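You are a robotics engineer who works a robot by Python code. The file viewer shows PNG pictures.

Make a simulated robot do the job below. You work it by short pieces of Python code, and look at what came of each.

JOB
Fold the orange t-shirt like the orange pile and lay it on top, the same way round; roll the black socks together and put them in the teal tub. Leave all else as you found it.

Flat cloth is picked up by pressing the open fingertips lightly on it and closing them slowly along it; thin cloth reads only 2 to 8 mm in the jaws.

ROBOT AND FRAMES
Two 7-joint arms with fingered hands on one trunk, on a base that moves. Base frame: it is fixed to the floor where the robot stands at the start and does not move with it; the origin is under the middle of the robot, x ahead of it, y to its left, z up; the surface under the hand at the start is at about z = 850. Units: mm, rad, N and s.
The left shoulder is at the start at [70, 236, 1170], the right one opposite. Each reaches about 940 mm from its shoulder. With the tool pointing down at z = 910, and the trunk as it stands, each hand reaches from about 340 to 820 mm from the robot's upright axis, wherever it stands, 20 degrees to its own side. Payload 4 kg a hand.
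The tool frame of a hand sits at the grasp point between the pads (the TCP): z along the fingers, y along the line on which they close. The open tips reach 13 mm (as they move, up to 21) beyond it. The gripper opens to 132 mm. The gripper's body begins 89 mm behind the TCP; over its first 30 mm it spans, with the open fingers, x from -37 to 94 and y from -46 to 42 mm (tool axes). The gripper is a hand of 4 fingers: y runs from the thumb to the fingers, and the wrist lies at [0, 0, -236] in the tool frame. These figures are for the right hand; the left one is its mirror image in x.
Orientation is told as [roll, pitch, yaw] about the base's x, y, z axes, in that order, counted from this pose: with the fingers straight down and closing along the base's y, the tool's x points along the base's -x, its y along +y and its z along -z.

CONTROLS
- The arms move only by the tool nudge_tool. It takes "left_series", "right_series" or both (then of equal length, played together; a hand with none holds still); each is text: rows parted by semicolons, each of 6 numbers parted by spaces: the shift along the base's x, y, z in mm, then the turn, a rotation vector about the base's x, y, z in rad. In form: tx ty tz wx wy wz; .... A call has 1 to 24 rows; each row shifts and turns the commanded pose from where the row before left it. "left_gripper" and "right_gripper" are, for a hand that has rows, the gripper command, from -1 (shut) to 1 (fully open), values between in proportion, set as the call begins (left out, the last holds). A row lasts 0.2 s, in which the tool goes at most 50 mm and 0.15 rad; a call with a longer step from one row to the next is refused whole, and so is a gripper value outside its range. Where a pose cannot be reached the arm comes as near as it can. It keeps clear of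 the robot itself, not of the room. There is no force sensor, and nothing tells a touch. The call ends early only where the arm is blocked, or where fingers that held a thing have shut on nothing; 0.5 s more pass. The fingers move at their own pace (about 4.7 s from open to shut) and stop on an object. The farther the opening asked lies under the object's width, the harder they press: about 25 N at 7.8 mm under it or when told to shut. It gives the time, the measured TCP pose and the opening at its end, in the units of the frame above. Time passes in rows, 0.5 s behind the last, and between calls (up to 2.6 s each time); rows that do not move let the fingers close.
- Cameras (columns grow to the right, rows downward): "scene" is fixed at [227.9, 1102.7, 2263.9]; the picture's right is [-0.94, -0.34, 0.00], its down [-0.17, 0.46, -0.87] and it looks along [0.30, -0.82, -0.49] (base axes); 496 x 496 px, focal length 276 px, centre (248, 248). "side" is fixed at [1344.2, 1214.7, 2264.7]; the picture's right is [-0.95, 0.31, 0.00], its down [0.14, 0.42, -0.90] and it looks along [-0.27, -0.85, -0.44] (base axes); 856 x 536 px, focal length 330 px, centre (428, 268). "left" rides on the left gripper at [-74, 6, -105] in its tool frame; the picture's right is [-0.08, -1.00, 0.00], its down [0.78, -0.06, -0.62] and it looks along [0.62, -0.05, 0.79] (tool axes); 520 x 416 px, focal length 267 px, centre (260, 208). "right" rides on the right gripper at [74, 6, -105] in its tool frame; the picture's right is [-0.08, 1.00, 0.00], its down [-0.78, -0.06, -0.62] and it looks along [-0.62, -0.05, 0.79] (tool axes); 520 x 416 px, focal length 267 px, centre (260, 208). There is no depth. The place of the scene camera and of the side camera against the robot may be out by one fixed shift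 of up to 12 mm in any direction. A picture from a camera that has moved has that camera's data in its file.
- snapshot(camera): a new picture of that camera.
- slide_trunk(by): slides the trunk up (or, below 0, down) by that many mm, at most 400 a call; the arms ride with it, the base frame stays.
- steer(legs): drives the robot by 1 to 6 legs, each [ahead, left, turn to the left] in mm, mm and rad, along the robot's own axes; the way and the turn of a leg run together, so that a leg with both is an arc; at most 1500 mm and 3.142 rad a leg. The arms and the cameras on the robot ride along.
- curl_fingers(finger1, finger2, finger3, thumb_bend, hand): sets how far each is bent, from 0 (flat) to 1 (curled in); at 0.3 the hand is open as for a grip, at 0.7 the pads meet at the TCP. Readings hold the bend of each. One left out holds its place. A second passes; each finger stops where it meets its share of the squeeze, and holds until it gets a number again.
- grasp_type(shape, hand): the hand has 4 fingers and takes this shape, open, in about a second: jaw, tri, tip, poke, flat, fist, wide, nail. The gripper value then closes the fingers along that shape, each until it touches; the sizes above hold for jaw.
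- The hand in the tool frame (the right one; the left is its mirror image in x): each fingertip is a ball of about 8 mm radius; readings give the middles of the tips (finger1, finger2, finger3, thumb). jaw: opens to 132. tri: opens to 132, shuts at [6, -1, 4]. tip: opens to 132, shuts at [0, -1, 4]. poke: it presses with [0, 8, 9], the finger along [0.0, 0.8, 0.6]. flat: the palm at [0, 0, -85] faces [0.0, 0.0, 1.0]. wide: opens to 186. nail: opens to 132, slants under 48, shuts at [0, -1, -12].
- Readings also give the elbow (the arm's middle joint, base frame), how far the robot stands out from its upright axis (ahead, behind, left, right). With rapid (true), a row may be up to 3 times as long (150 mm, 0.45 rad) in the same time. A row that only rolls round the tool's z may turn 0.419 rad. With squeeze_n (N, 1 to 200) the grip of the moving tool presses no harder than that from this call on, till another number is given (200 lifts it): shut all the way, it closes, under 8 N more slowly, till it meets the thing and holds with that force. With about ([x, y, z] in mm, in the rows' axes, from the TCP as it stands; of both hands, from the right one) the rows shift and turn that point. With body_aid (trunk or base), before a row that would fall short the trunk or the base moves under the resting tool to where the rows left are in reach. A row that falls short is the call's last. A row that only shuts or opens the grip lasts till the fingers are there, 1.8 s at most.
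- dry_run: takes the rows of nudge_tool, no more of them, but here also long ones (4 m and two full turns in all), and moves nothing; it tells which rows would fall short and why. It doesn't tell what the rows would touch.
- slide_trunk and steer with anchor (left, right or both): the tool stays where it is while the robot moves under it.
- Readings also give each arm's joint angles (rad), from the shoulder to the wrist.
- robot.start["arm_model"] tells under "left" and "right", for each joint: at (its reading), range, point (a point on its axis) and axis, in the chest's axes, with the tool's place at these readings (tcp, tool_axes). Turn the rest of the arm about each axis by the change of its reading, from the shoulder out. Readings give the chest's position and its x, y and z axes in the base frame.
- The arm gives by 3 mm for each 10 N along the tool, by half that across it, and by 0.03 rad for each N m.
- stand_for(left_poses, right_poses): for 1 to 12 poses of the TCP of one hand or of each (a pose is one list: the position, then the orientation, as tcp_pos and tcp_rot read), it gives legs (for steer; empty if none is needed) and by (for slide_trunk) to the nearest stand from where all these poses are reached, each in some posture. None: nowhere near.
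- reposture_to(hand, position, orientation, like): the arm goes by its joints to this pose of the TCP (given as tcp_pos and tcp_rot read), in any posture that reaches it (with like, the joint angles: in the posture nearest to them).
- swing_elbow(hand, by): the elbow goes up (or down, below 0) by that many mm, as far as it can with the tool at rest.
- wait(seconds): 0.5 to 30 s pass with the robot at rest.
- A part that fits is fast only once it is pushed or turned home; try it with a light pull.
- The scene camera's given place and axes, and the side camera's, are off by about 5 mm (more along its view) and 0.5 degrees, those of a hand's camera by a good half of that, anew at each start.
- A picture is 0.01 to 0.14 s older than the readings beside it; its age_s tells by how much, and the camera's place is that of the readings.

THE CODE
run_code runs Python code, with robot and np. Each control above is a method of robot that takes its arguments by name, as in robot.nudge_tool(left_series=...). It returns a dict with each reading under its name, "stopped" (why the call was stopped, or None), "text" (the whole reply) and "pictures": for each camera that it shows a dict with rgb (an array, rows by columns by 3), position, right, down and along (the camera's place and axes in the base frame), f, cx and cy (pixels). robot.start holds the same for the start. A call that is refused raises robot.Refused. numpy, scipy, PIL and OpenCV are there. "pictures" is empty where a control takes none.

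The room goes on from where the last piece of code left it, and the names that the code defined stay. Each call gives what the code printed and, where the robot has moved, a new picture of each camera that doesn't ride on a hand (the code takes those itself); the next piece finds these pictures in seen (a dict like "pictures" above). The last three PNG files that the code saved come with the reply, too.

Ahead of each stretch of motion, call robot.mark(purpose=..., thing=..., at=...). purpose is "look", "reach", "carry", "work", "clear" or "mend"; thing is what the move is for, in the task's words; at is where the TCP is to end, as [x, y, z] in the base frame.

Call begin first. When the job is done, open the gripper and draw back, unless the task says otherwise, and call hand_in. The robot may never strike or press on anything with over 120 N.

Request:
begin()

```text
The code runs in /workdir/runs/start0.
clock: 0.0
left_tcp_pos: [430.4, 220.0, 974.8]
left_tcp_rot: [0.004, 0.007, 0.005]
left_opening: 131.9
left_shape: jaw
left_bend: [0.3, 0.3, 0.3, 0.3]
left_fingertips: [[-22.6, 73.8, 5.8], [-0.6, 73.4, 4.5], [23.2, 74.6, 4.9], [0.3, -76.0, 4.6]]
left_joint angles: [2.381, 0.752, -2.173, 2.204, -1.236, 0.454, -1.785]
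left_elbow: [270.1, 453.9, 1353.9]
right_tcp_pos: [597.4, -163.5, 1036.2]
right_tcp_rot: [-0.001, 0.0, -0.009]
right_opening: 131.9
right_shape: jaw
right_bend: [0.3, 0.3, 0.3, 0.3]
right_fingertips: [[23.0, 74.3, 5.5], [0.5, 73.8, 5.0], [-23.3, 74.2, 5.6], [-0.5, -75.9, 4.6]]
right_joint angles: [2.29, 0.309, -2.253, 1.438, -1.253, 0.723, 1.018]
right_elbow: [338.1, -317.9, 1378.1]
trunk travel left (down, up): [-649.0, 291.0]
robot x, y, heading: [-1.6, -0.9, -0.005]
stands out: [650.0, 290.0, 530.0, 400.0]
chest position: [4.4, 0.6, 1169.6]
chest axes: [[1.0, 0.0, -0.0036], [0.0, 1.0, -0.0005], [0.0036, 0.0005, 1.0]]
at 0 s; pictures: scene, side
```

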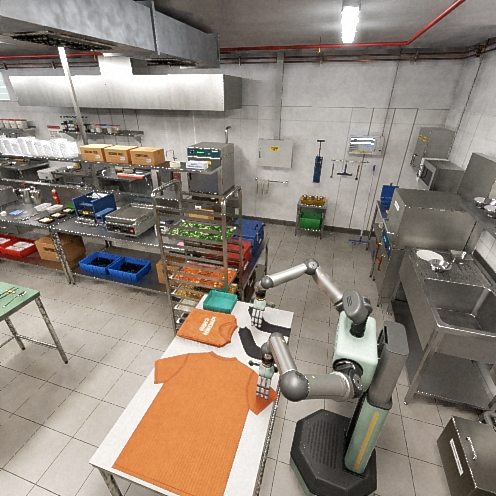

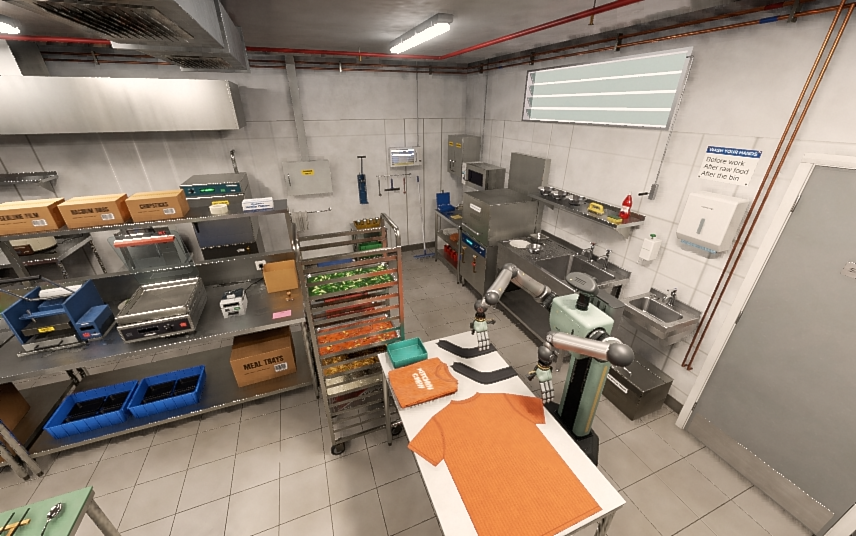

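```python
import numpy as np, cv2
from PIL import Image
print(robot.start.keys())
P = robot.start['pictures']
for k,v in P.items():
    print(k, {kk:(vv if kk!='rgb' else vv.shape) for kk,vv in v.items()})
def save(name, arr, sc=1, box=None):
    if box is not None:
        x0,y0,x1,y1=box
        arr=arr[y0:y1,x0:x1]
    if sc!=1:
        arr=cv2.resize(arr,None,fx=sc,fy=sc,interpolation=cv2.INTER_CUBIC)
    Image.fromarray(arr).save(name)
save('a.png',P['scene']['rgb'],4,(70,270,320,496))
save('b.png',P['side']['rgb'],4,(370,310,640,536))
L=robot.snapshot(camera='left'); R=robot.snapshot(camera='right')
print(L['text'])
l=L['pictures']['left']; r=R['pictures']['right']
save('c.png',np.hstack([l['rgb'],r['rgb']]),1.5)
print(robot.start['arm_model'])
```

```text
dict_keys(['stopped', 'text', 'clock', 'left_tcp_pos', 'left_tcp_rot', 'left_opening', 'left_shape', 'left_bend', 'left_fingertips', 'left_joint angles', 'left_elbow', 'right_tcp_pos', 'right_tcp_rot', 'right_opening', 'right_shape', 'right_bend', 'right_fingertips', 'right_joint angles', 'right_elbow', 'trunk travel left (down, up)', 'robot x, y, heading', 'stands out', 'chest position', 'chest axes', 'pictures', 'arm_model'])
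scene {'position': array([ 227.9, 1102.7, 2263.9]), 'right': array([-0.9399, -0.3414,  0.    ]), 'down': array([-0.1669,  0.4596, -0.8723]), 'along': array([ 0.2978, -0.8199, -0.4889]), 'f': 276.5, 'cx': 248.0, 'cy': 248.0, 'age_s': 0.019, 'rgb': (496, 496, 3)}
right {'position': array([ 523.8, -157.4, 1141.3]), 'right': array([ 0.0859,  0.9963, -0.0021]), 'down': array([ 0.7847, -0.0664,  0.6164]), 'along': array([ 0.614 , -0.0547, -0.7874]), 'f': 267.0, 'cx': 260.0, 'cy': 208.0, 'age_s': 0.039, 'rgb': (416, 520, 3)}
left {'position': array([ 505.5,  224.8, 1079.9]), 'right': array([ 0.0816, -0.9966, -0.0034]), 'down': array([-0.7793, -0.0659,  0.6231]), 'along': array([-0.6213, -0.0482, -0.7821]), 'f': 267.0, 'cx': 260.0, 'cy': 208.0, 'age_s': 0.028, 'rgb': (416, 520, 3)}
side {'position': array([1344.2, 1214.7, 2264.7]), 'right': array([-0.9523,  0.3051,  0.    ]), 'down': array([ 0.1352,  0.4222, -0.8964]), 'along': array([-0.2735, -0.8536, -0.4433]), 'f': 329.8, 'cx': 428.0, 'cy': 268.0, 'age_s': 0.049, 'rgb': (536, 856, 3)}
taken
{'left': {'at': [2.38028, 0.75154, -2.17346, 2.20418, -1.23587, 0.45448, -1.786], 'range': [[-1.15192, 2.96706], [-0.40143, 2.56563], [-2.56563, 2.56563], [0.03491, 2.51327], [-1.46608, 1.46608], [-2.00713, 2.00713], [-3.00197, 3.00197]], 'point': [[65.8, 161.7, 0.6], [65.8, 234.9, 0.6], [118.1, 306.0, 56.0], [265.3, 453.1, 185.7], [389.8, 210.1, 115.7], [423.4, 217.9, 45.2], [423.4, 218.1, -9.8]], 'axis': [[0.0, -1.0, -0.0005], [-0.7265, -0.0004, 0.6872], [-0.5021, -0.6825, -0.5311], [0.3325, 0.4146, -0.8471], [-0.8772, -0.1939, -0.4392], [-0.2178, 0.976, 0.004], [0.0006, -0.004, 1.0]], 'slides': [False, False, False, False, False, False, False], 'tcp': [423.3, 218.8, -191.2], 'tool_axes': [[-1.0, -0.0045, 0.0006], [-0.0044, 1.0, 0.004],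 [-0.0006, 0.004, -1.0]]}, 'right': {'at': [2.29022, 0.30823, -2.25235, 1.43763, -1.25315, 0.72326, 1.017], 'range': [[-1.15192, 2.96706], [-0.40143, 2.56563], [-2.56563, 2.56563], [0.03491, 2.51327], [-1.46608, 1.46608], [-2.00713, 2.00713], [-3.00197, 3.00197]], 'point': [[65.8, -162.9, 0.4], [65.8, -236.1, 0.4], [140.3, -267.8, 66.1], [332.6, -318.4, 209.4], [543.7, -136.7, 166.0], [588.1, -164.4, 107.5], [588.5, -164.4, 52.6]], 'axis': [[0.0, -1.0, -0.0005], [0.6617, 0.0004, -0.7498], [0.7144, -0.3036, 0.6304], [-0.3706, 0.6, 0.709], [0.6293, -0.3992, 0.6668], [0.5332, 0.846, 0.0034], [0.0075, -0.0007, -1.0]], 'slides': [False, False, False, False, False, False, False], 'tcp': [589.9, -164.6, -128.8], 'tool_axes': [[-0.9999, 0.0085, -0.0075], [0.0085, 1.0, -0.0007], [0.0075, -0.0007, -1.0]]}}
at 0 s; pictures: a.png, b.png, c.png
```

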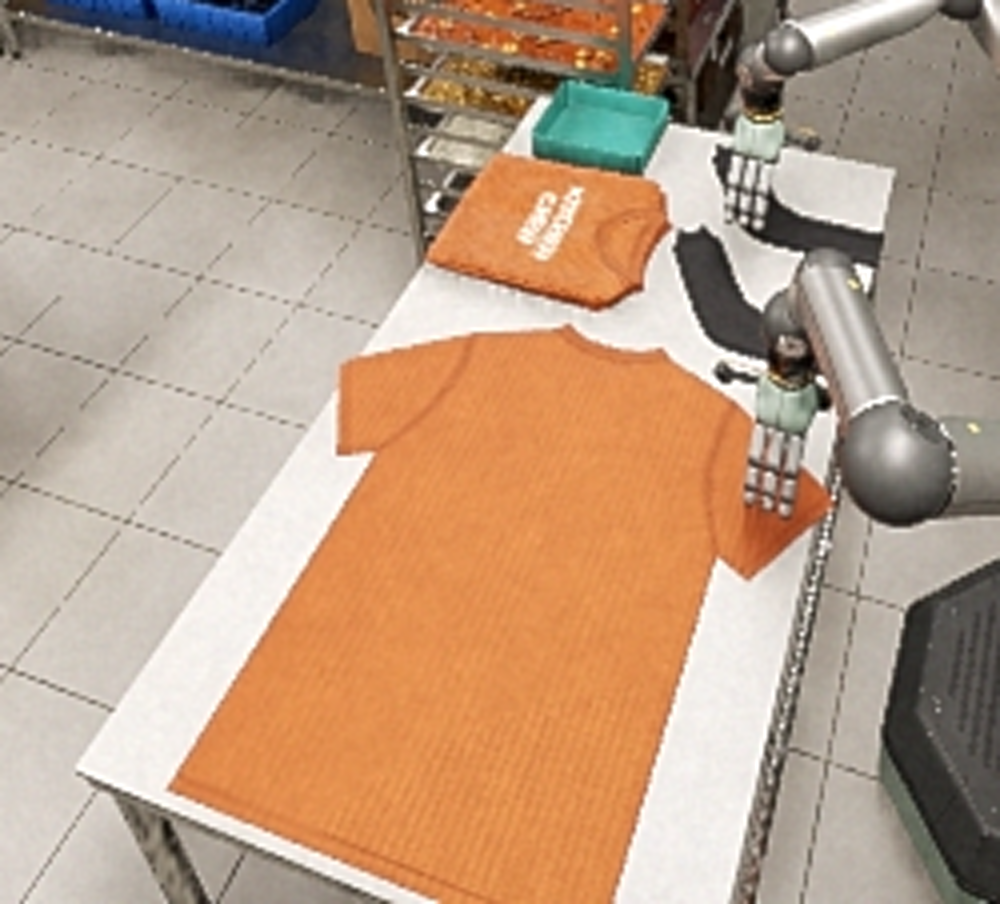

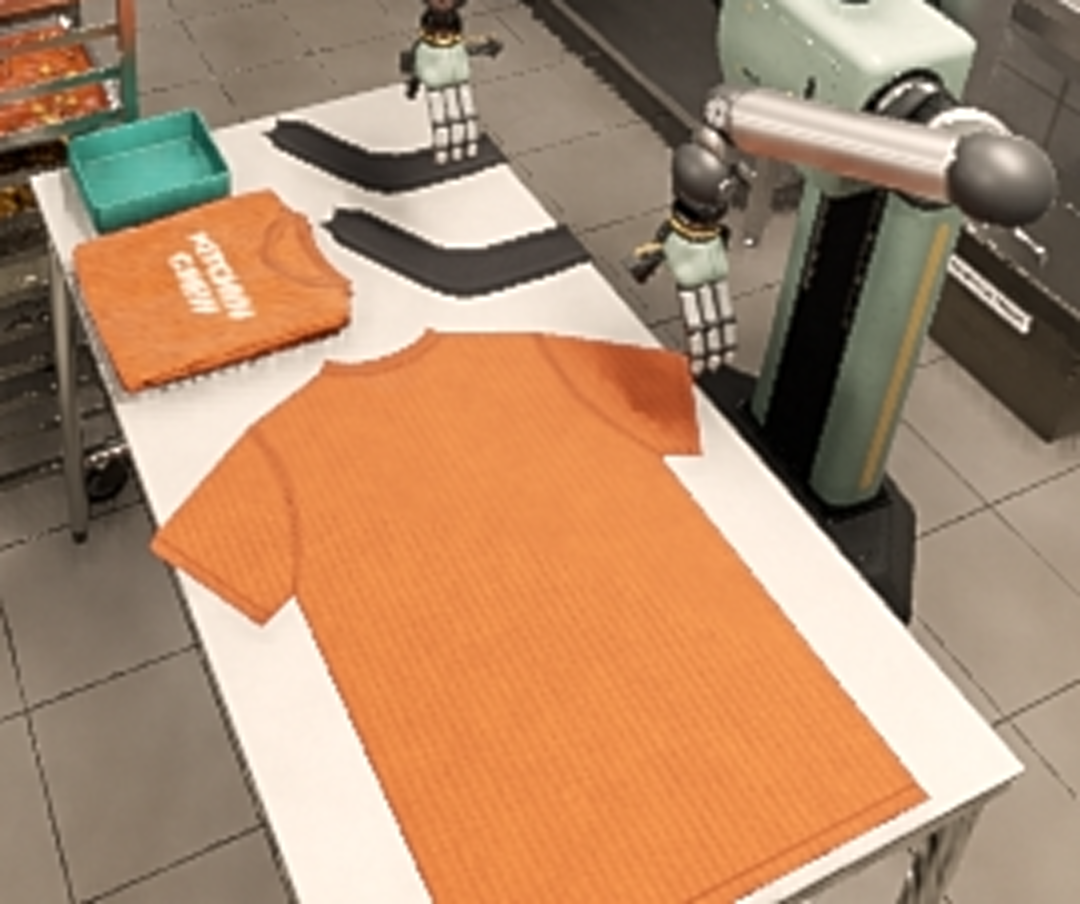

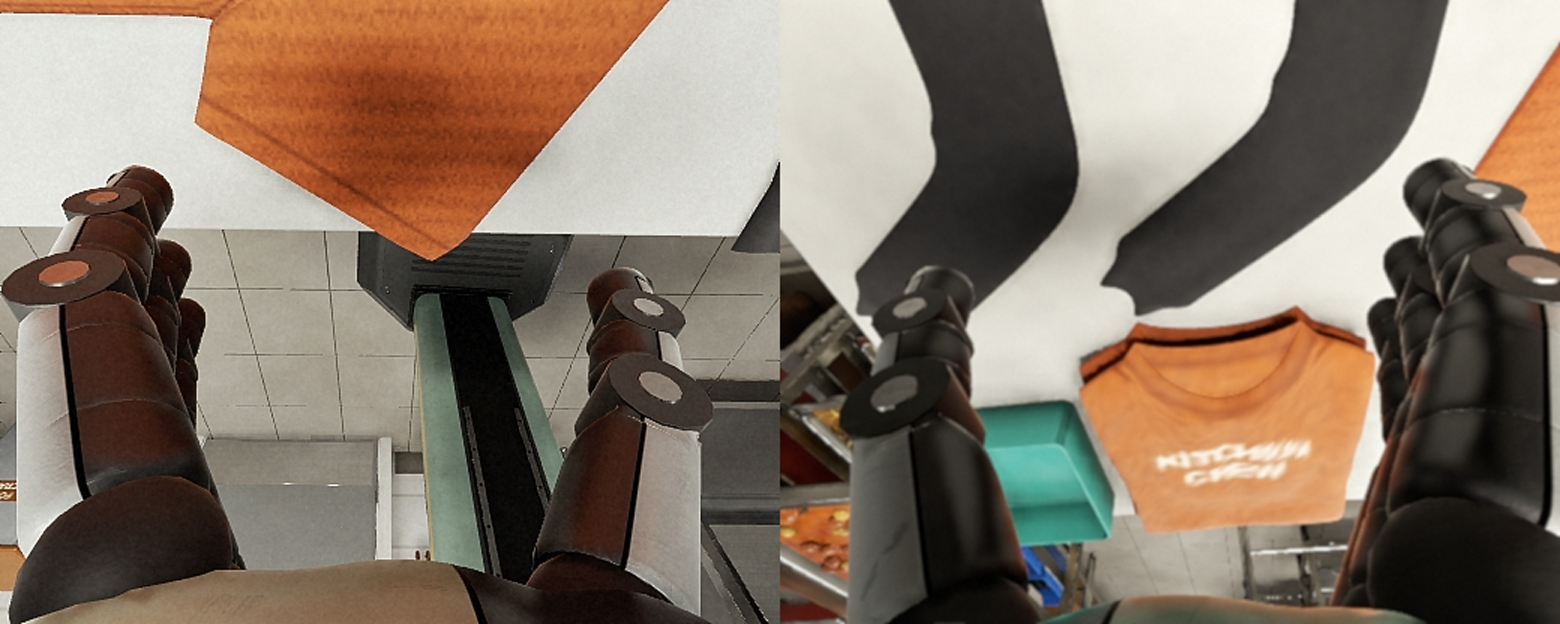

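```python
def proj(cam,pts):
    pts=np.asarray(pts,float); d=pts-np.array(cam['position'])
    z=d@np.array(cam['along'])
    return np.stack([cam['cx']+cam['f']*(d@np.array(cam['right']))/z, cam['cy']+cam['f']*(d@np.array(cam['down']))/z],-1), z
def ray(cam,u,v):
    d=np.array(cam['along'])+np.array(cam['right'])*(u-cam['cx'])/cam['f']+np.array(cam['down'])*(v-cam['cy'])/cam['f']
    return d/np.linalg.norm(d)
def bp(cam,u,v,z=850):
    d=ray(cam,u,v); p=np.array(cam['position']); return p+d*(z-p[2])/d[2]
def tri(obs):
    A=np.zeros((3,3)); b=np.zeros(3)
    for cam,u,v in obs:
        d=ray(cam,u,v); M=np.eye(3)-np.outer(d,d); A+=M; b+=M@np.array(cam['position'])
    p=np.linalg.solve(A,b)
    return p,[np.linalg.norm(np.cross(p-np.array(c['position']),ray(c,u,v))) for c,u,v in obs]
# ortho: image up=+x, left=+y
def ortho(cam,z=850,xr=(250,1200),yr=(-650,1050),s=0.8,grid=100):
    W=int((yr[1]-yr[0])*s); H=int((xr[1]-xr[0])*s)
    yy=yr[1]-(np.arange(W)+.5)/s; xx=xr[1]-(np.arange(H)+.5)/s
    X,Y=np.meshgrid(xx,yy,indexing='ij')
    uv,d=proj(cam,np.stack([X,Y,np.full_like(X,z)],-1))
    uv[d<=0]=-100
    im=cv2.remap(cam['rgb'],(uv[...,0]-.5).astype('f4'),(uv[...,1]-.5).astype('f4'),cv2.INTER_CUBIC)
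    im=np.ascontiguousarray(im)
    if grid:
        ov=im.copy()
        for x in range(int(np.ceil(xr[0]/grid))*grid,xr[1],grid):
            r=int((xr[1]-x)*s); cv2.line(ov,(0,r),(W,r),(0,80,255),1); cv2.putText(im,str(x),(2,r-2),0,0.45,(0,0,255),1); cv2.putText(ov,str(x),(2,r-2),0,0.45,(0,0,255),1)
        for y in range(int(np.ceil(yr[0]/grid))*grid,yr[1],grid):
            c=int((yr[1]-y)*s); cv2.line(ov,(c,0),(c,H),(0,80,255),1); cv2.putText(im,str(y),(c+2,12),0,0.45,(0,0,255),1); cv2.putText(ov,str(y),(c+2,12),0,0.45,(0,0,255),1)
        im=cv2.addWeighted(im,0.6,ov,0.4,0)
    return im
save('a.png',ortho(P['scene'])); save('b.png',ortho(P['side']))
o1=ortho(l); o2=ortho(r)
save('c.png',o2)
```

```text
at 0 s; pictures: a.png, b.png, c.png
```

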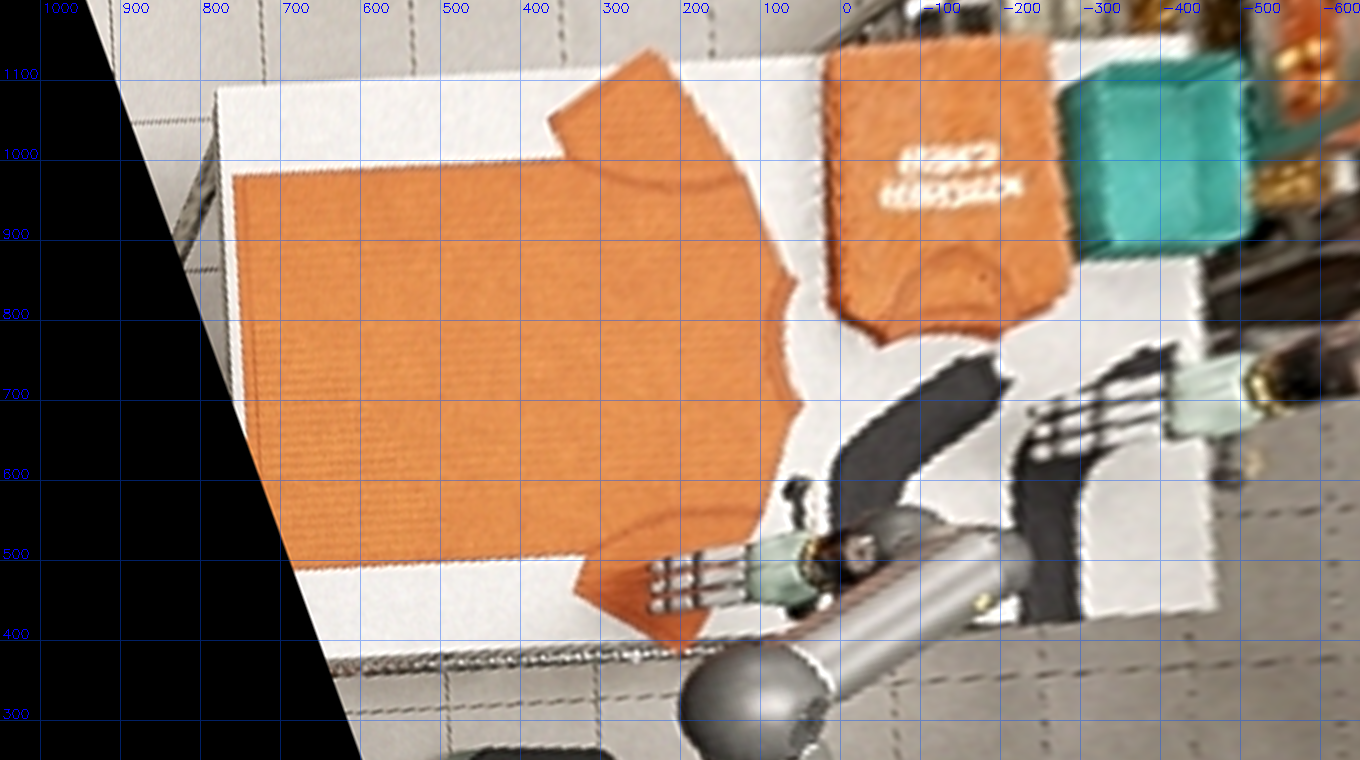

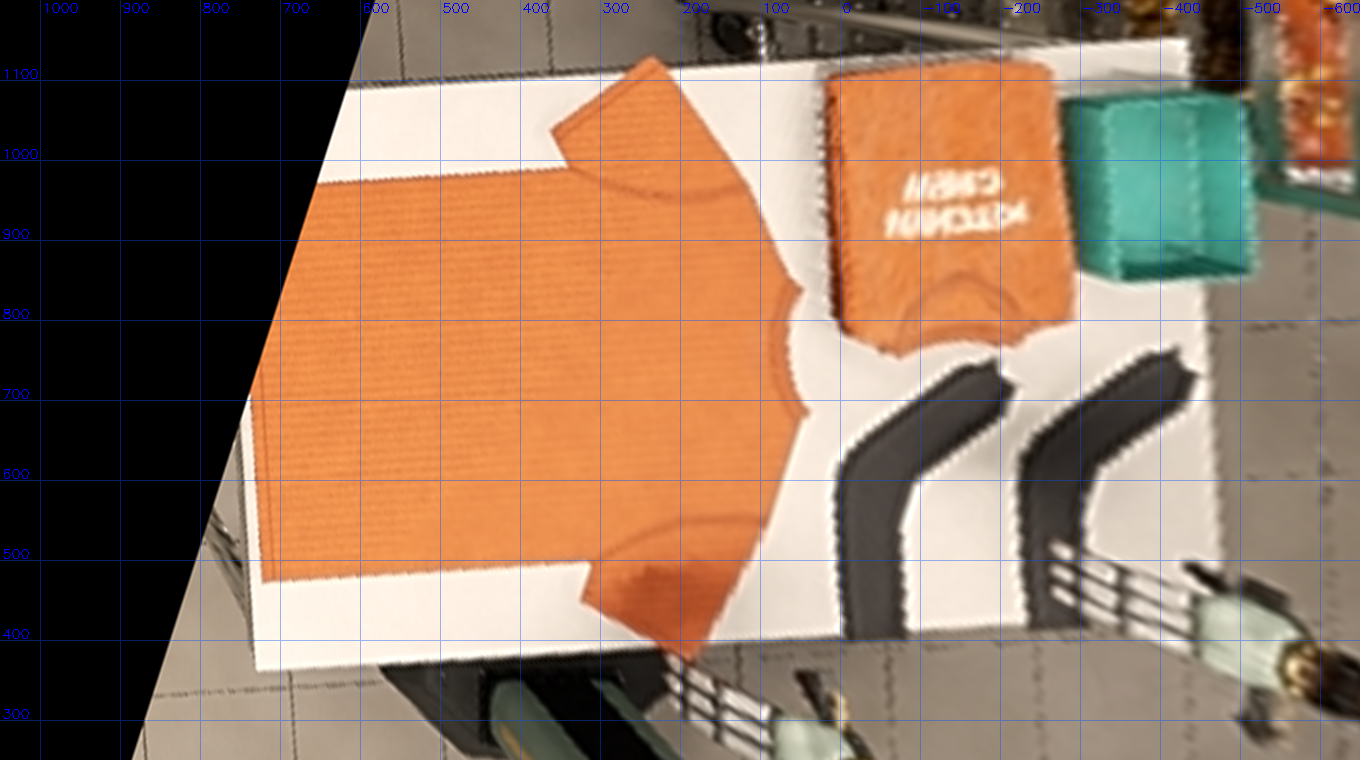

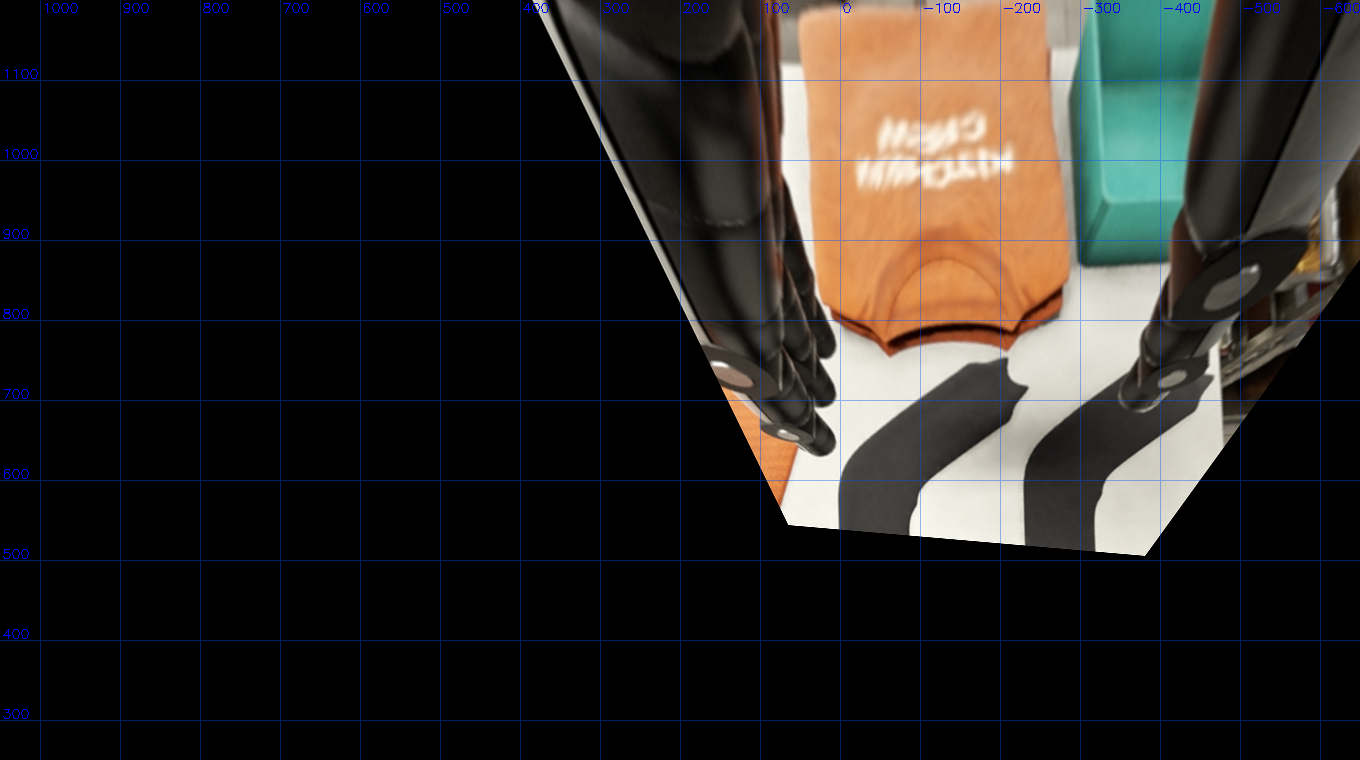

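```python
import time
def snap(c,n=1):
    ims=[]
    for i in range(n):
        s=robot.snapshot(camera=c); cam=s['pictures'][c]; ims.append(cam['rgb'].astype(float))
    cam=dict(cam); cam['rgb']=np.clip(np.mean(ims,0),0,255).astype('u1'); return cam
t=time.time()
S0=snap('scene',4); D0=snap('side',4); R0=snap('right',4); L0=snap('left',4)
print(time.time()-t, robot.snapshot(camera='left').keys())
save('a.png',S0['rgb'],4,(200,250,440,496))
save('b.png',D0['rgb'],8,(375,325,530,425))
save('c.png',R0['rgb'],5,(150,180,430,380))
```

```text
3.8179049491882324 dict_keys(['stopped', 'text', 'taken', 'pictures'])
at 0 s; pictures: a.png, b.png, c.png
```

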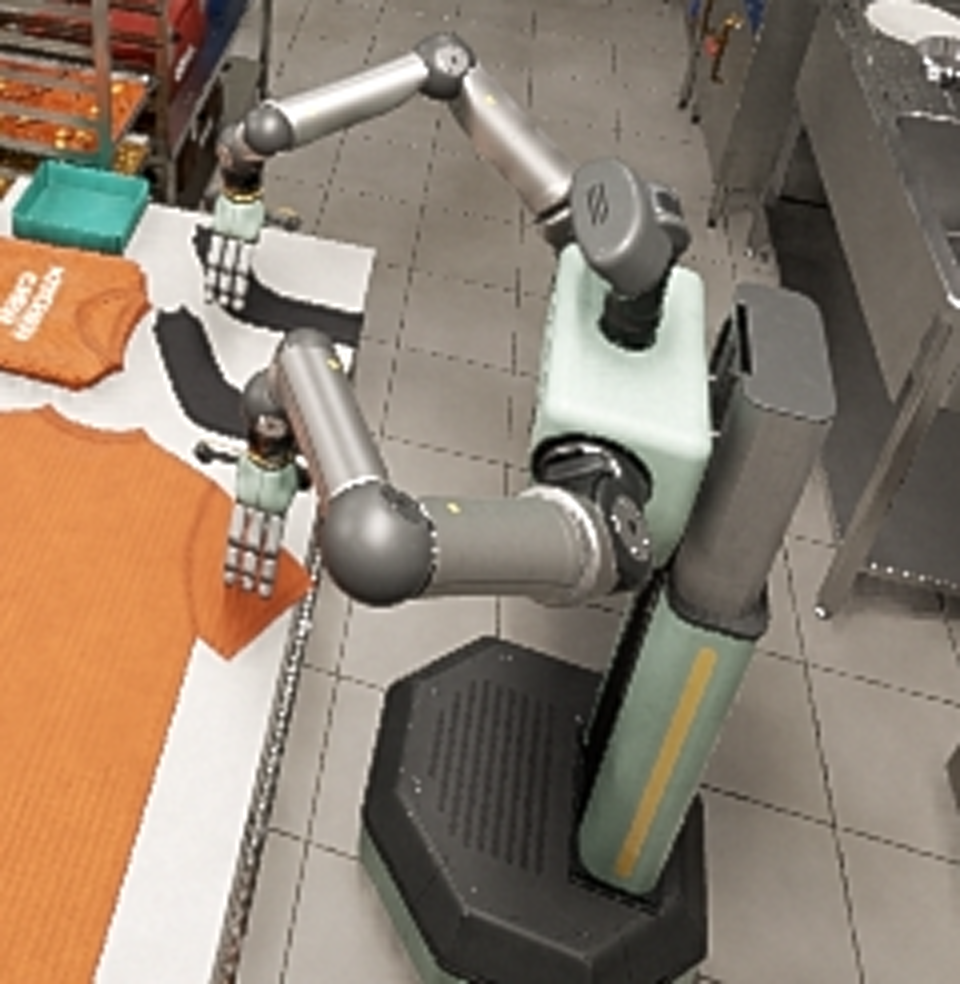

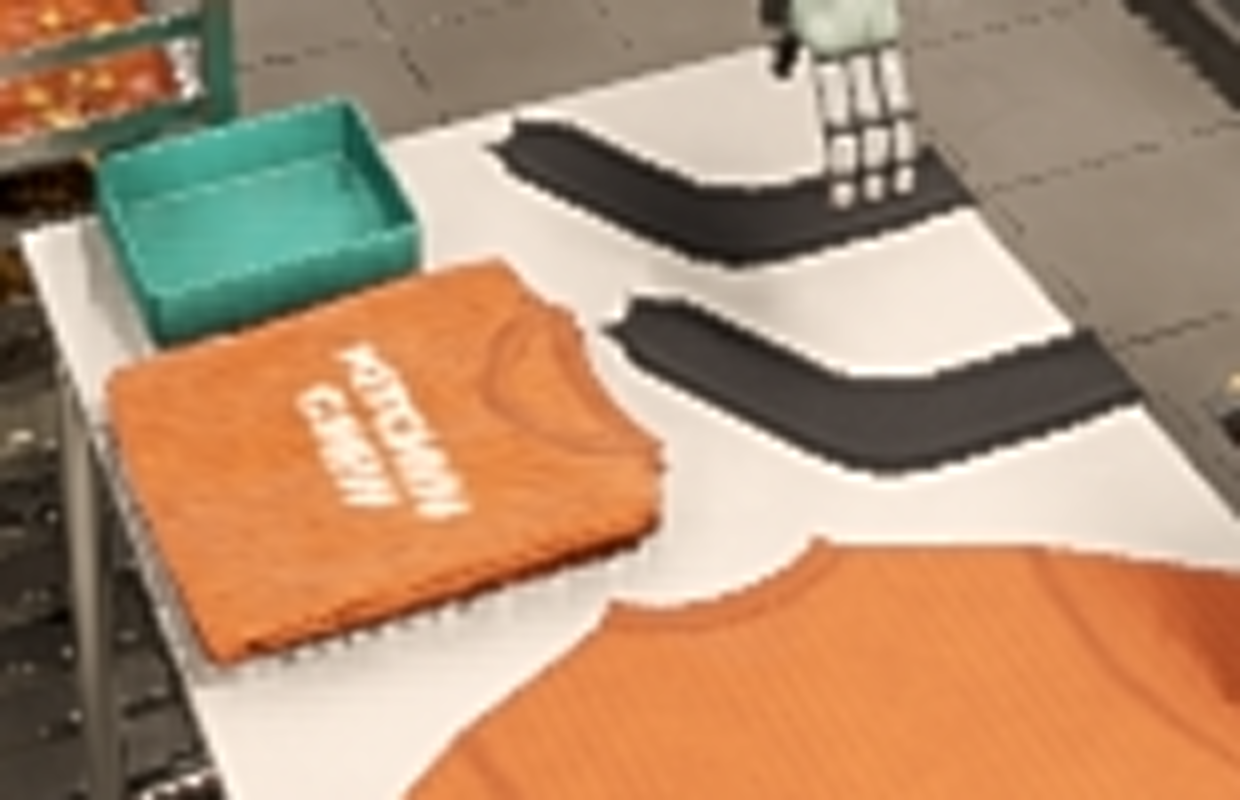

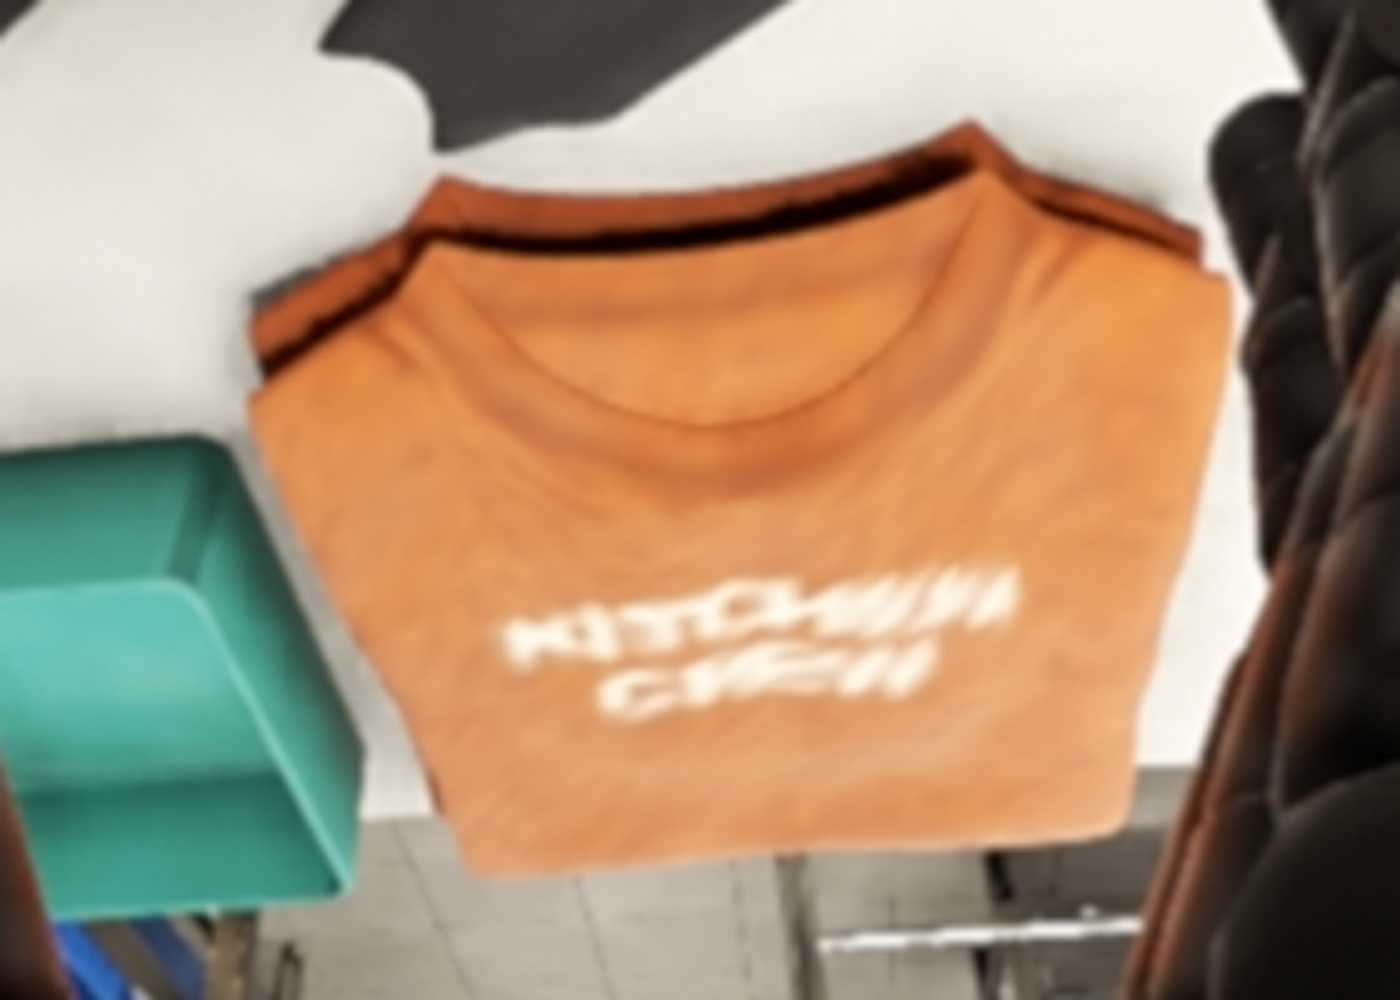

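```python
def c2(o,s,p): return (o[0]+p[0]/s,o[1]+p[1]/s)
rr=lambda p:(R0,)+c2((150,180),5,p); dd=lambda p:(D0,)+c2((375,325),8,p); ss=lambda p:(S0,)+c2((70,270),4,p); d4=lambda p:(D0,)+c2((370,310),4,p)
ll=lambda p:(L0,)+c2((0,0),1.5,p)
np.set_printoptions(precision=1,suppress=True)
pts={'sh-':[rr((250,400)),dd((500,260)),ss((660,182))],
'nk-':[rr((432,243)),dd((572,310)),ss((672,225))],
'nk+':[rr((988,172)),dd((662,442)),ss((643,285))],
'sh+':[rr((1230,280)),dd((660,515)),ss((600,300))],
'far-':[rr((478,878)),dd((108,380)),ss((497,155))],
'far+':[rr((1125,835)),dd((220,662)),ss((428,258))],
'sleeve near low':[ll((195,121)),d4((702,455)),ss((750,580))],
'armpit near':[ll((211,18)),d4((664,456)),ss((717,557))],
'sleeve far top':[d4((150,547)),ss((340,365))],
'sleeve far low':[d4((262,626)),ss((337,456))],
'armpit far':[d4((297,598)),ss((377,453))],
'neck far':[d4((325,361)),ss((570,324))],
'neck near':[d4((431,328)),ss((663,348))],
'table corner':[d4((397,84)),ss((895,168))],
'toe1':[rr((320,48)),dd((600,330))],
'toe2':[rr((437,152)),dd((632,298))],
}
for k,v in pts.items():
    p,e=tri(v); print(k,p,np.round(e,1), [bp(*o)[:2] for o in v])
save('a.png',ortho(L0,xr=(300,650),yr=(-100,500),s=2,grid=50))
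save('b.png',S0['rgb'],4,(60,380,300,496))
save('c.png',D0['rgb'],4,(360,380,660,536))
```

```text
sh- [ 815.8 -264.4  879.5] [6.9 6.9 6.9] [array([ 850.3, -284.7]), array([ 799.7, -290. ]), array([ 834.8, -290.7])]
nk- [ 773.8 -207.4  857.4] [ 7.6  5.5 11.1] [array([ 786.5, -215.6]), array([ 765.8, -220.8]), array([ 774.7, -199.2])]
nk+ [762.5 -56.9 862.9] [2.9 6.2 7.3] [array([772.8, -55.5]), array([751.8, -75.2]), array([769.8, -59.4])]
sh+ [799.9  12.2 877.5] [ 6.5  9.3 11.2] [array([821.6,  22. ]), array([779. , -12.9]), array([822.7,  -7.4])]
far- [1127.4 -232.8  878.4] [9.7 7.1 7.7] [array([1204.3, -252.1]), array([1117.4, -256.5]), array([1150., -253.])]
far+ [1108.5   35.1  881.2] [4.9 6.3 2.8] [array([1184.1,   54.4]), array([1099.2,   14.6]), array([1131.7,   10.5])]
sleeve near low [450.4 327.2 851.7] [7.  1.8 8.2] [array([443.8, 324.7]), array([448.1, 324.2]), array([457.2, 331.5])]
armpit near [496.7 312.5 849.2] [ 8.5  3.1 10.9] [array([489.6, 307.5]), array([493.7, 311.1]), array([506. , 318.4])]
sleeve far top [1131.5  245.6  863.4] [1.5 1.5] [array([1129.5,  234.6]), array([1139.5,  239.1])]
sleeve far low [1040.6  374.6  868.8] [1.3 1.3] [array([1036.5,  361.8]), array([1051. ,  366.3])]
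armpit far [992.9 352.2 865.1] [0.6 0.6] [array([989.1, 343.7]), array([1001.3,  343.4])]
neck far [843.2  57.  859.9] [1.7 1.7] [array([839.4,  46.7]), array([846.9,  51.9])]
neck near [687.8  53.6 865.7] [1.7 1.7] [array([680.1,  38.4]), array([692.5,  43.9])]
table corner [ 452.8 -568.4  769.1] [3.3 3.3] [array([ 499.8, -476.8]), array([ 440. , -473.3])]
toe1 [ 737.6 -241.6  809.2] [5.4 5.4] [array([ 715.2, -235.3]), array([ 753.2, -194.3])]
toe2 [ 729.3 -201.1  873.9] [5.1 5.1] [array([ 752.5, -209.4]), array([ 717.3, -219. ])]
at 0 s; pictures: a.png, b.png, c.png
```

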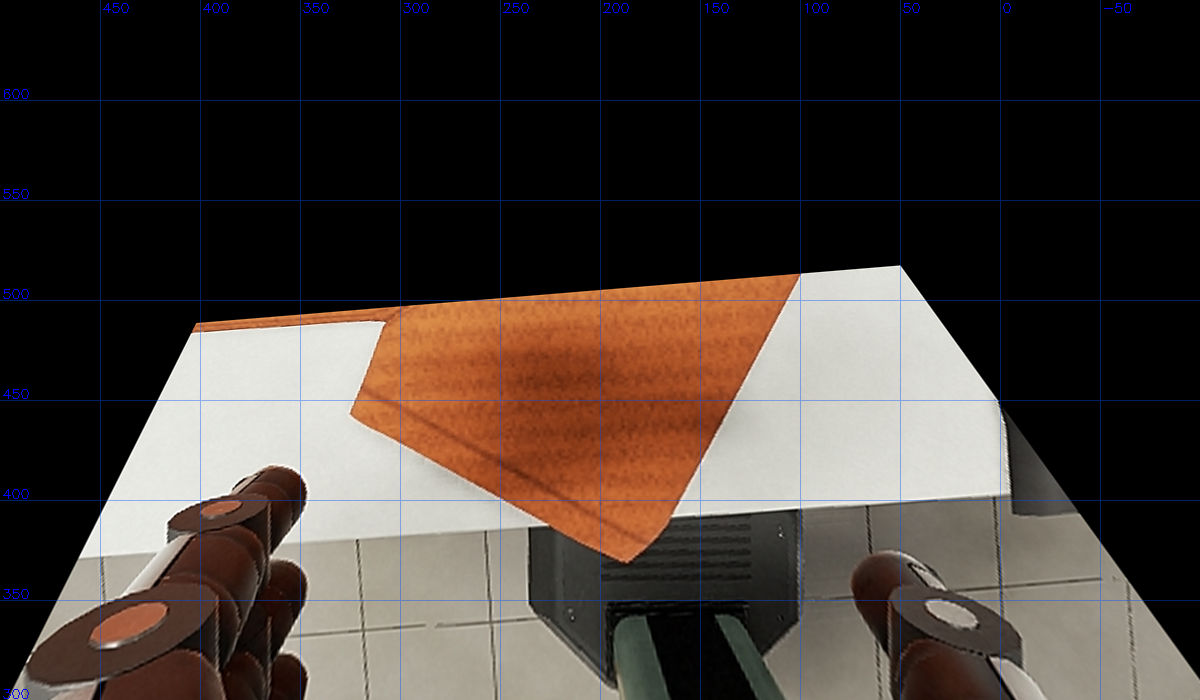

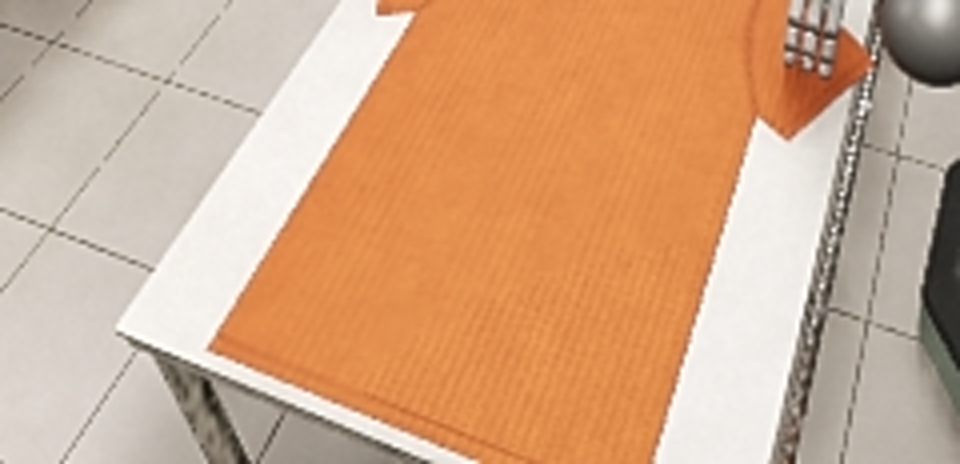

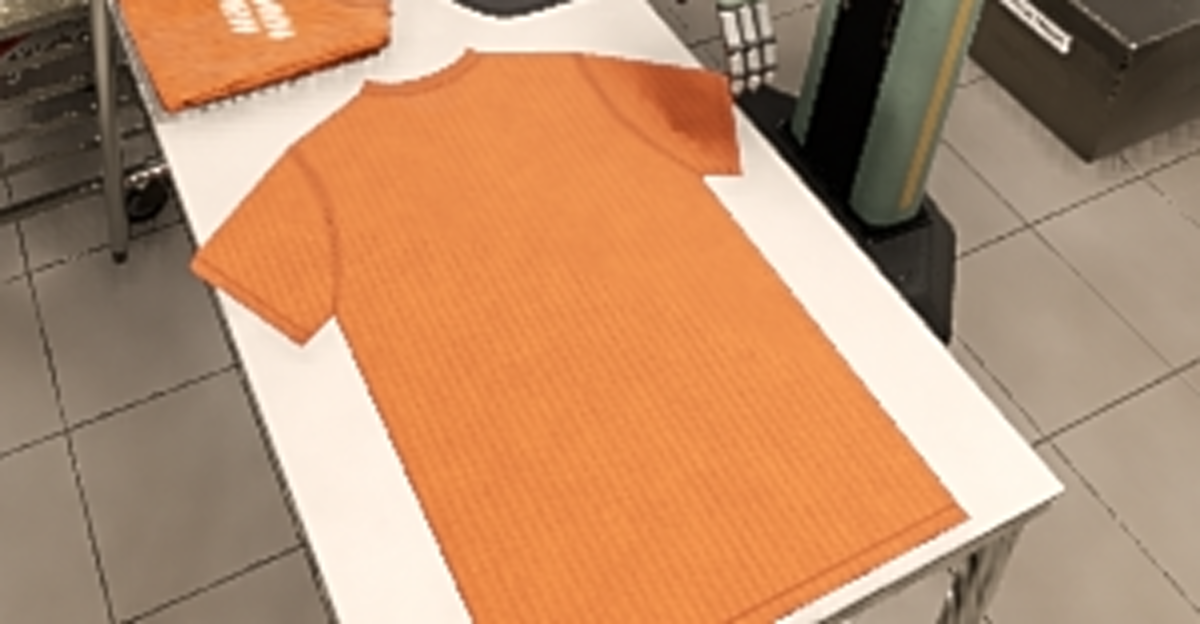

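```python
from scipy.spatial.transform import Rotation as Rot, Slerp
from scipy.optimize import least_squares
RD=np.diag([-1.,1,-1])
def rpy2R(e): return Rot.from_euler('xyz',e).as_matrix()@RD
def R2rpy(R): return Rot.from_matrix(R@RD).as_euler('xyz')
def rv(v): return Rot.from_rotvec(v).as_matrix()
def Rz(a): return rv([0,0,a])
deg=np.pi/180
AM=robot.start['arm_model']
def fk(h,q):
    m=AM[h]; R=np.eye(3); t=np.zeros(3); pts=[]
    for i in range(7):
        p=np.array(m['point'][i]); a=np.array(m['axis'][i]); a=a/np.linalg.norm(a)
        pts.append(R@p+t)
        Ri=rv(a*(q[i]-m['at'][i])); ti=p-Ri@p
        t=R@ti+t; R=R@Ri
    return R@np.array(m['tcp'])+t, R@np.array(m['tool_axes']).T, pts
def ik(h,p,R,q0,stand,w=0.5):
    # stand=(x,y,heading,chest z)
    Rb=Rz(stand[2]); o=np.array([stand[0],stand[1],stand[3]])+Rb@np.array([6,1.5,0])
    pl=Rb.T@(np.array(p)-o); Rl=Rb.T@R
    rg=np.array(AM[h]['range']); q0=np.clip(q0,rg[:,0]+.031,rg[:,1]-.031)
    def f(q):
        a,b,_=fk(h,q); return np.r_[a-pl,200*Rot.from_matrix(b@Rl.T).as_rotvec(),w*(q-q0)]
    s=least_squares(f,q0,bounds=(rg[:,0]+.03,rg[:,1]-.03))
    return s.x,np.linalg.norm(s.fun[:3]),np.linalg.norm(s.fun[3:6])/200
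def chk(h,poses,stand,q0=None,show=True):
    q=np.array(ST[h+'_joint angles'] if q0 is None else q0); worst=0
    for p,R in poses:
        q,e,er=ik(h,p,R,q,stand); worst=max(worst,e+200*er)
        if show: print(h,np.round(p),'err %.1f %.3f'%(e,er),' '.join('%.2f'%v for v in q))
    return q,worst
ST=dict(robot.start)
# shirt frame
TH=3.2*deg; A=np.array([-np.sin(TH),np.cos(TH),0]); B=np.array([np.cos(TH),np.sin(TH),0]); O=np.array([758.,42,0]); UP=np.array([0,0,1.])
def W(s,t,z): return O+s*A+t*B+z*UP
def st(p): d=np.array([p[0],p[1],0])-O; return np.array([d@A,d@B])
def ori(yaw,tilt=0,axis=None):
    # yaw in shirt frame (deg); tilt>0 leans the wrist toward +t
    return rv((A if axis is None else axis)*tilt*deg)@Rz(TH+yaw*deg)@RD
print(ori(90,30)[:,2])
for stand in [(60,430,TH,1170),(130,400,TH,1170),(130,400,TH,1300)]:
    print(stand)
    chk('left',[(W(665,-218,870),ori(45)),(W(665,-137,950),ori(45,25)),(W(665,-60,875),ori(45,50))],stand)
    chk('right',[(W(185,-320,870),ori(90)),(W(185,-137,1010),ori(90,15)),(W(185,25,875),ori(90,30))],stand)
# chest, base, leg
s4=lambda p:(S0,)+c2((200,250),4,p)
print('base corners',[bp(*s4(p),z=z) for p,z in [((365,820),200),((388,688),200),((490,637),200),((470,975),200)]])
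save('a.png',D0['rgb'],5,(520,270,680,536))
```

```text
[-0.5 -0.  -0.9]
(60, 430, 0.05585053606381855, 1170)
left [503. 694. 870.] err 0.0 0.000 2.11 0.76 -2.24 2.10 -1.14 0.19 -1.11
left [584. 698. 950.] err 0.0 0.000 2.09 0.22 -2.54 1.22 -1.41 1.07 -1.75
left [661. 703. 875.] err 44.2 0.430 1.82 0.15 -2.54 0.88 -1.44 1.10 -1.88
right [428. 209. 870.] err 0.0 0.000 2.31 0.82 -2.43 2.46 -1.04 0.11 -0.11
right [ 611.  219. 1010.] err 0.0 0.000 2.33 0.33 -2.54 1.48 -1.22 0.98 -0.73
right [773. 228. 875.] err 38.1 0.331 1.74 0.07 -2.54 0.56 -1.38 1.01 -1.16
(130, 400, 0.05585053606381855, 1170)
left [503. 694. 870.] err 0.0 0.000 2.21 0.95 -2.32 2.34 -1.18 0.12 -1.08
left [584. 698. 950.] err 0.0 0.000 2.17 0.51 -2.38 1.59 -1.43 0.85 -1.59
left [661. 703. 875.] err 31.4 0.319 1.87 0.26 -2.54 1.10 -1.44 1.06 -1.85
right [428. 209. 870.] err 23.7 0.139 1.78 0.86 -1.80 2.48 -1.44 0.17 0.04
right [ 611.  219. 1010.] err 0.0 0.000 2.27 0.54 -2.16 1.75 -1.44 0.77 -0.55
right [773. 228. 875.] err 20.1 0.186 1.79 0.05 -2.54 0.73 -1.44 1.07 -1.11
(130, 400, 0.05585053606381855, 1300)
left [503. 694. 870.] err 0.0 0.000 1.85 0.87 -2.39 2.18 -0.97 -0.17 -1.18
left [584. 698. 950.] err 0.0 0.000 1.90 0.52 -2.36 1.54 -1.25 0.65 -1.50
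left [661. 703. 875.] err 29.8 0.289 1.55 0.16 -2.54 0.77 -1.44 1.01 -1.96
right [428. 209. 870.] err 0.0 0.000 1.86 0.60 -2.51 2.47 -0.85 -0.39 0.02
right [ 611.  219. 1010.] err 0.0 0.000 2.14 0.48 -2.39 1.82 -1.05 0.61 -0.38
right [773. 228. 875.] err 22.0 0.189 1.52 0.01 -2.54 0.53 -1.28 1.00 -1.05
base corners [array([274.6, 146.2, 200. ]), array([280., -73., 200.]), array([ 118.7, -229.3,  200. ]), array([ 86.2, 290.9, 200. ])]
at 0 s; pictures: a.png
```

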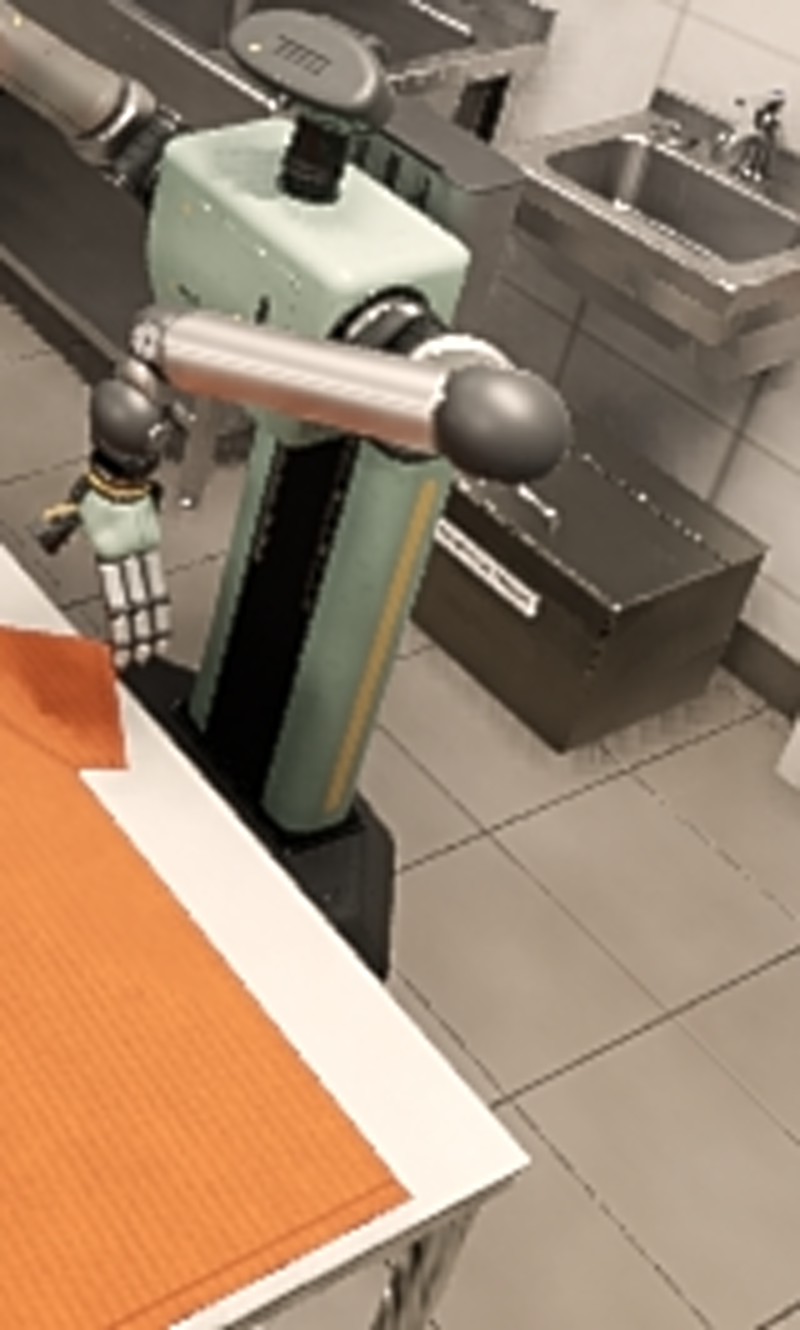

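```python
import itertools
def flap(sign,tl=(0,0,0),tr=(0,0,0),yawL=0,yawR=0):
    Lp=[(W(650,sign*235,866),ori(yawL,tl[0])),(W(650,sign*137,960),ori(yawL,tl[1])),(W(650,sign*45,875),ori(yawL,tl[2]))]
    Rp=[(W(184,sign*343,866),ori(yawR,tr[0])),(W(184,sign*137,1060),ori(yawR,tr[1])),(W(184,-sign*62,875),ori(yawR,tr[2]))]
    return Lp,Rp
Lp,Rp=flap(-1,(0,5,15),(0,0,5))
for x,y,hd,z in itertools.product([90,130,170],[380,440],[3.2],[1170,1250,1330]):
    stand=(x,y,hd*deg,z)
    print(x,y,hd,z,'%.0f %.0f'%(chk('left',Lp,stand,show=False)[1],chk('right',Rp,stand,show=False)[1]))
Lp,Rp=flap(1,(0,-15,-30),(0,-15,-30))
for x,y,hd,z in itertools.product([300,340,380],[340,380],[3.2,15],[1170,1250]):
    stand=(x,y,hd*deg,z)
    print(x,y,hd,z,'%.0f %.0f'%(chk('left',Lp,stand,show=False)[1],chk('right',Rp,stand,show=False)[1]))
# near-left table leg
print(bp(D0,520+400/5,270+1260/5,780), bp(D0,520+530/5,270+1160/5,850), bp(S0,60+185/4,380+370/4,800), bp(S0,60+118/4,380+331/4,850))
```

```text
90 380 3.2 1170 0 32
90 380 3.2 1250 0 10
90 380 3.2 1330 0 19
90 440 3.2 1170 0 38
90 440 3.2 1250 0 8
90 440 3.2 1330 0 16
130 380 3.2 1170 0 66
130 380 3.2 1250 0 34
130 380 3.2 1330 0 0
130 440 3.2 1170 0 74
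130 440 3.2 1250 0 41
130 440 3.2 1330 0 0
170 380 3.2 1170 8 99
170 380 3.2 1250 0 64
170 380 3.2 1330 0 3
170 440 3.2 1170 13 108
170 440 3.2 1250 0 72
170 440 3.2 1330 0 10
300 340 3.2 1170 0 55
300 340 3.2 1250 0 49
300 340 15 1170 2 102
300 340 15 1250 4 57
300 380 3.2 1170 0 73
300 380 3.2 1250 0 44
300 380 15 1170 0 121
300 380 15 1250 0 74
340 340 3.2 1170 0 86
340 340 3.2 1250 0 42
340 340 15 1170 0 129
340 340 15 1250 0 82
340 380 3.2 1170 8 107
340 380 3.2 1250 0 62
340 380 15 1170 0 153
340 380 15 1250 0 103
380 340 3.2 1170 32 111
380 340 3.2 1250 0 66
380 340 15 1170 0 147
380 340 15 1250 0 101
380 380 3.2 1170 47 137
380 380 3.2 1250 4 89
380 380 15 1170 0 176
380 380 15 1250 0 124
[472. 731. 780.] [362.1 728.6 850. ] [1015.6  770.4  800. ] [1084.9  778.8  850. ]
at 0 s; pictures: none, as the robot has not moved
```

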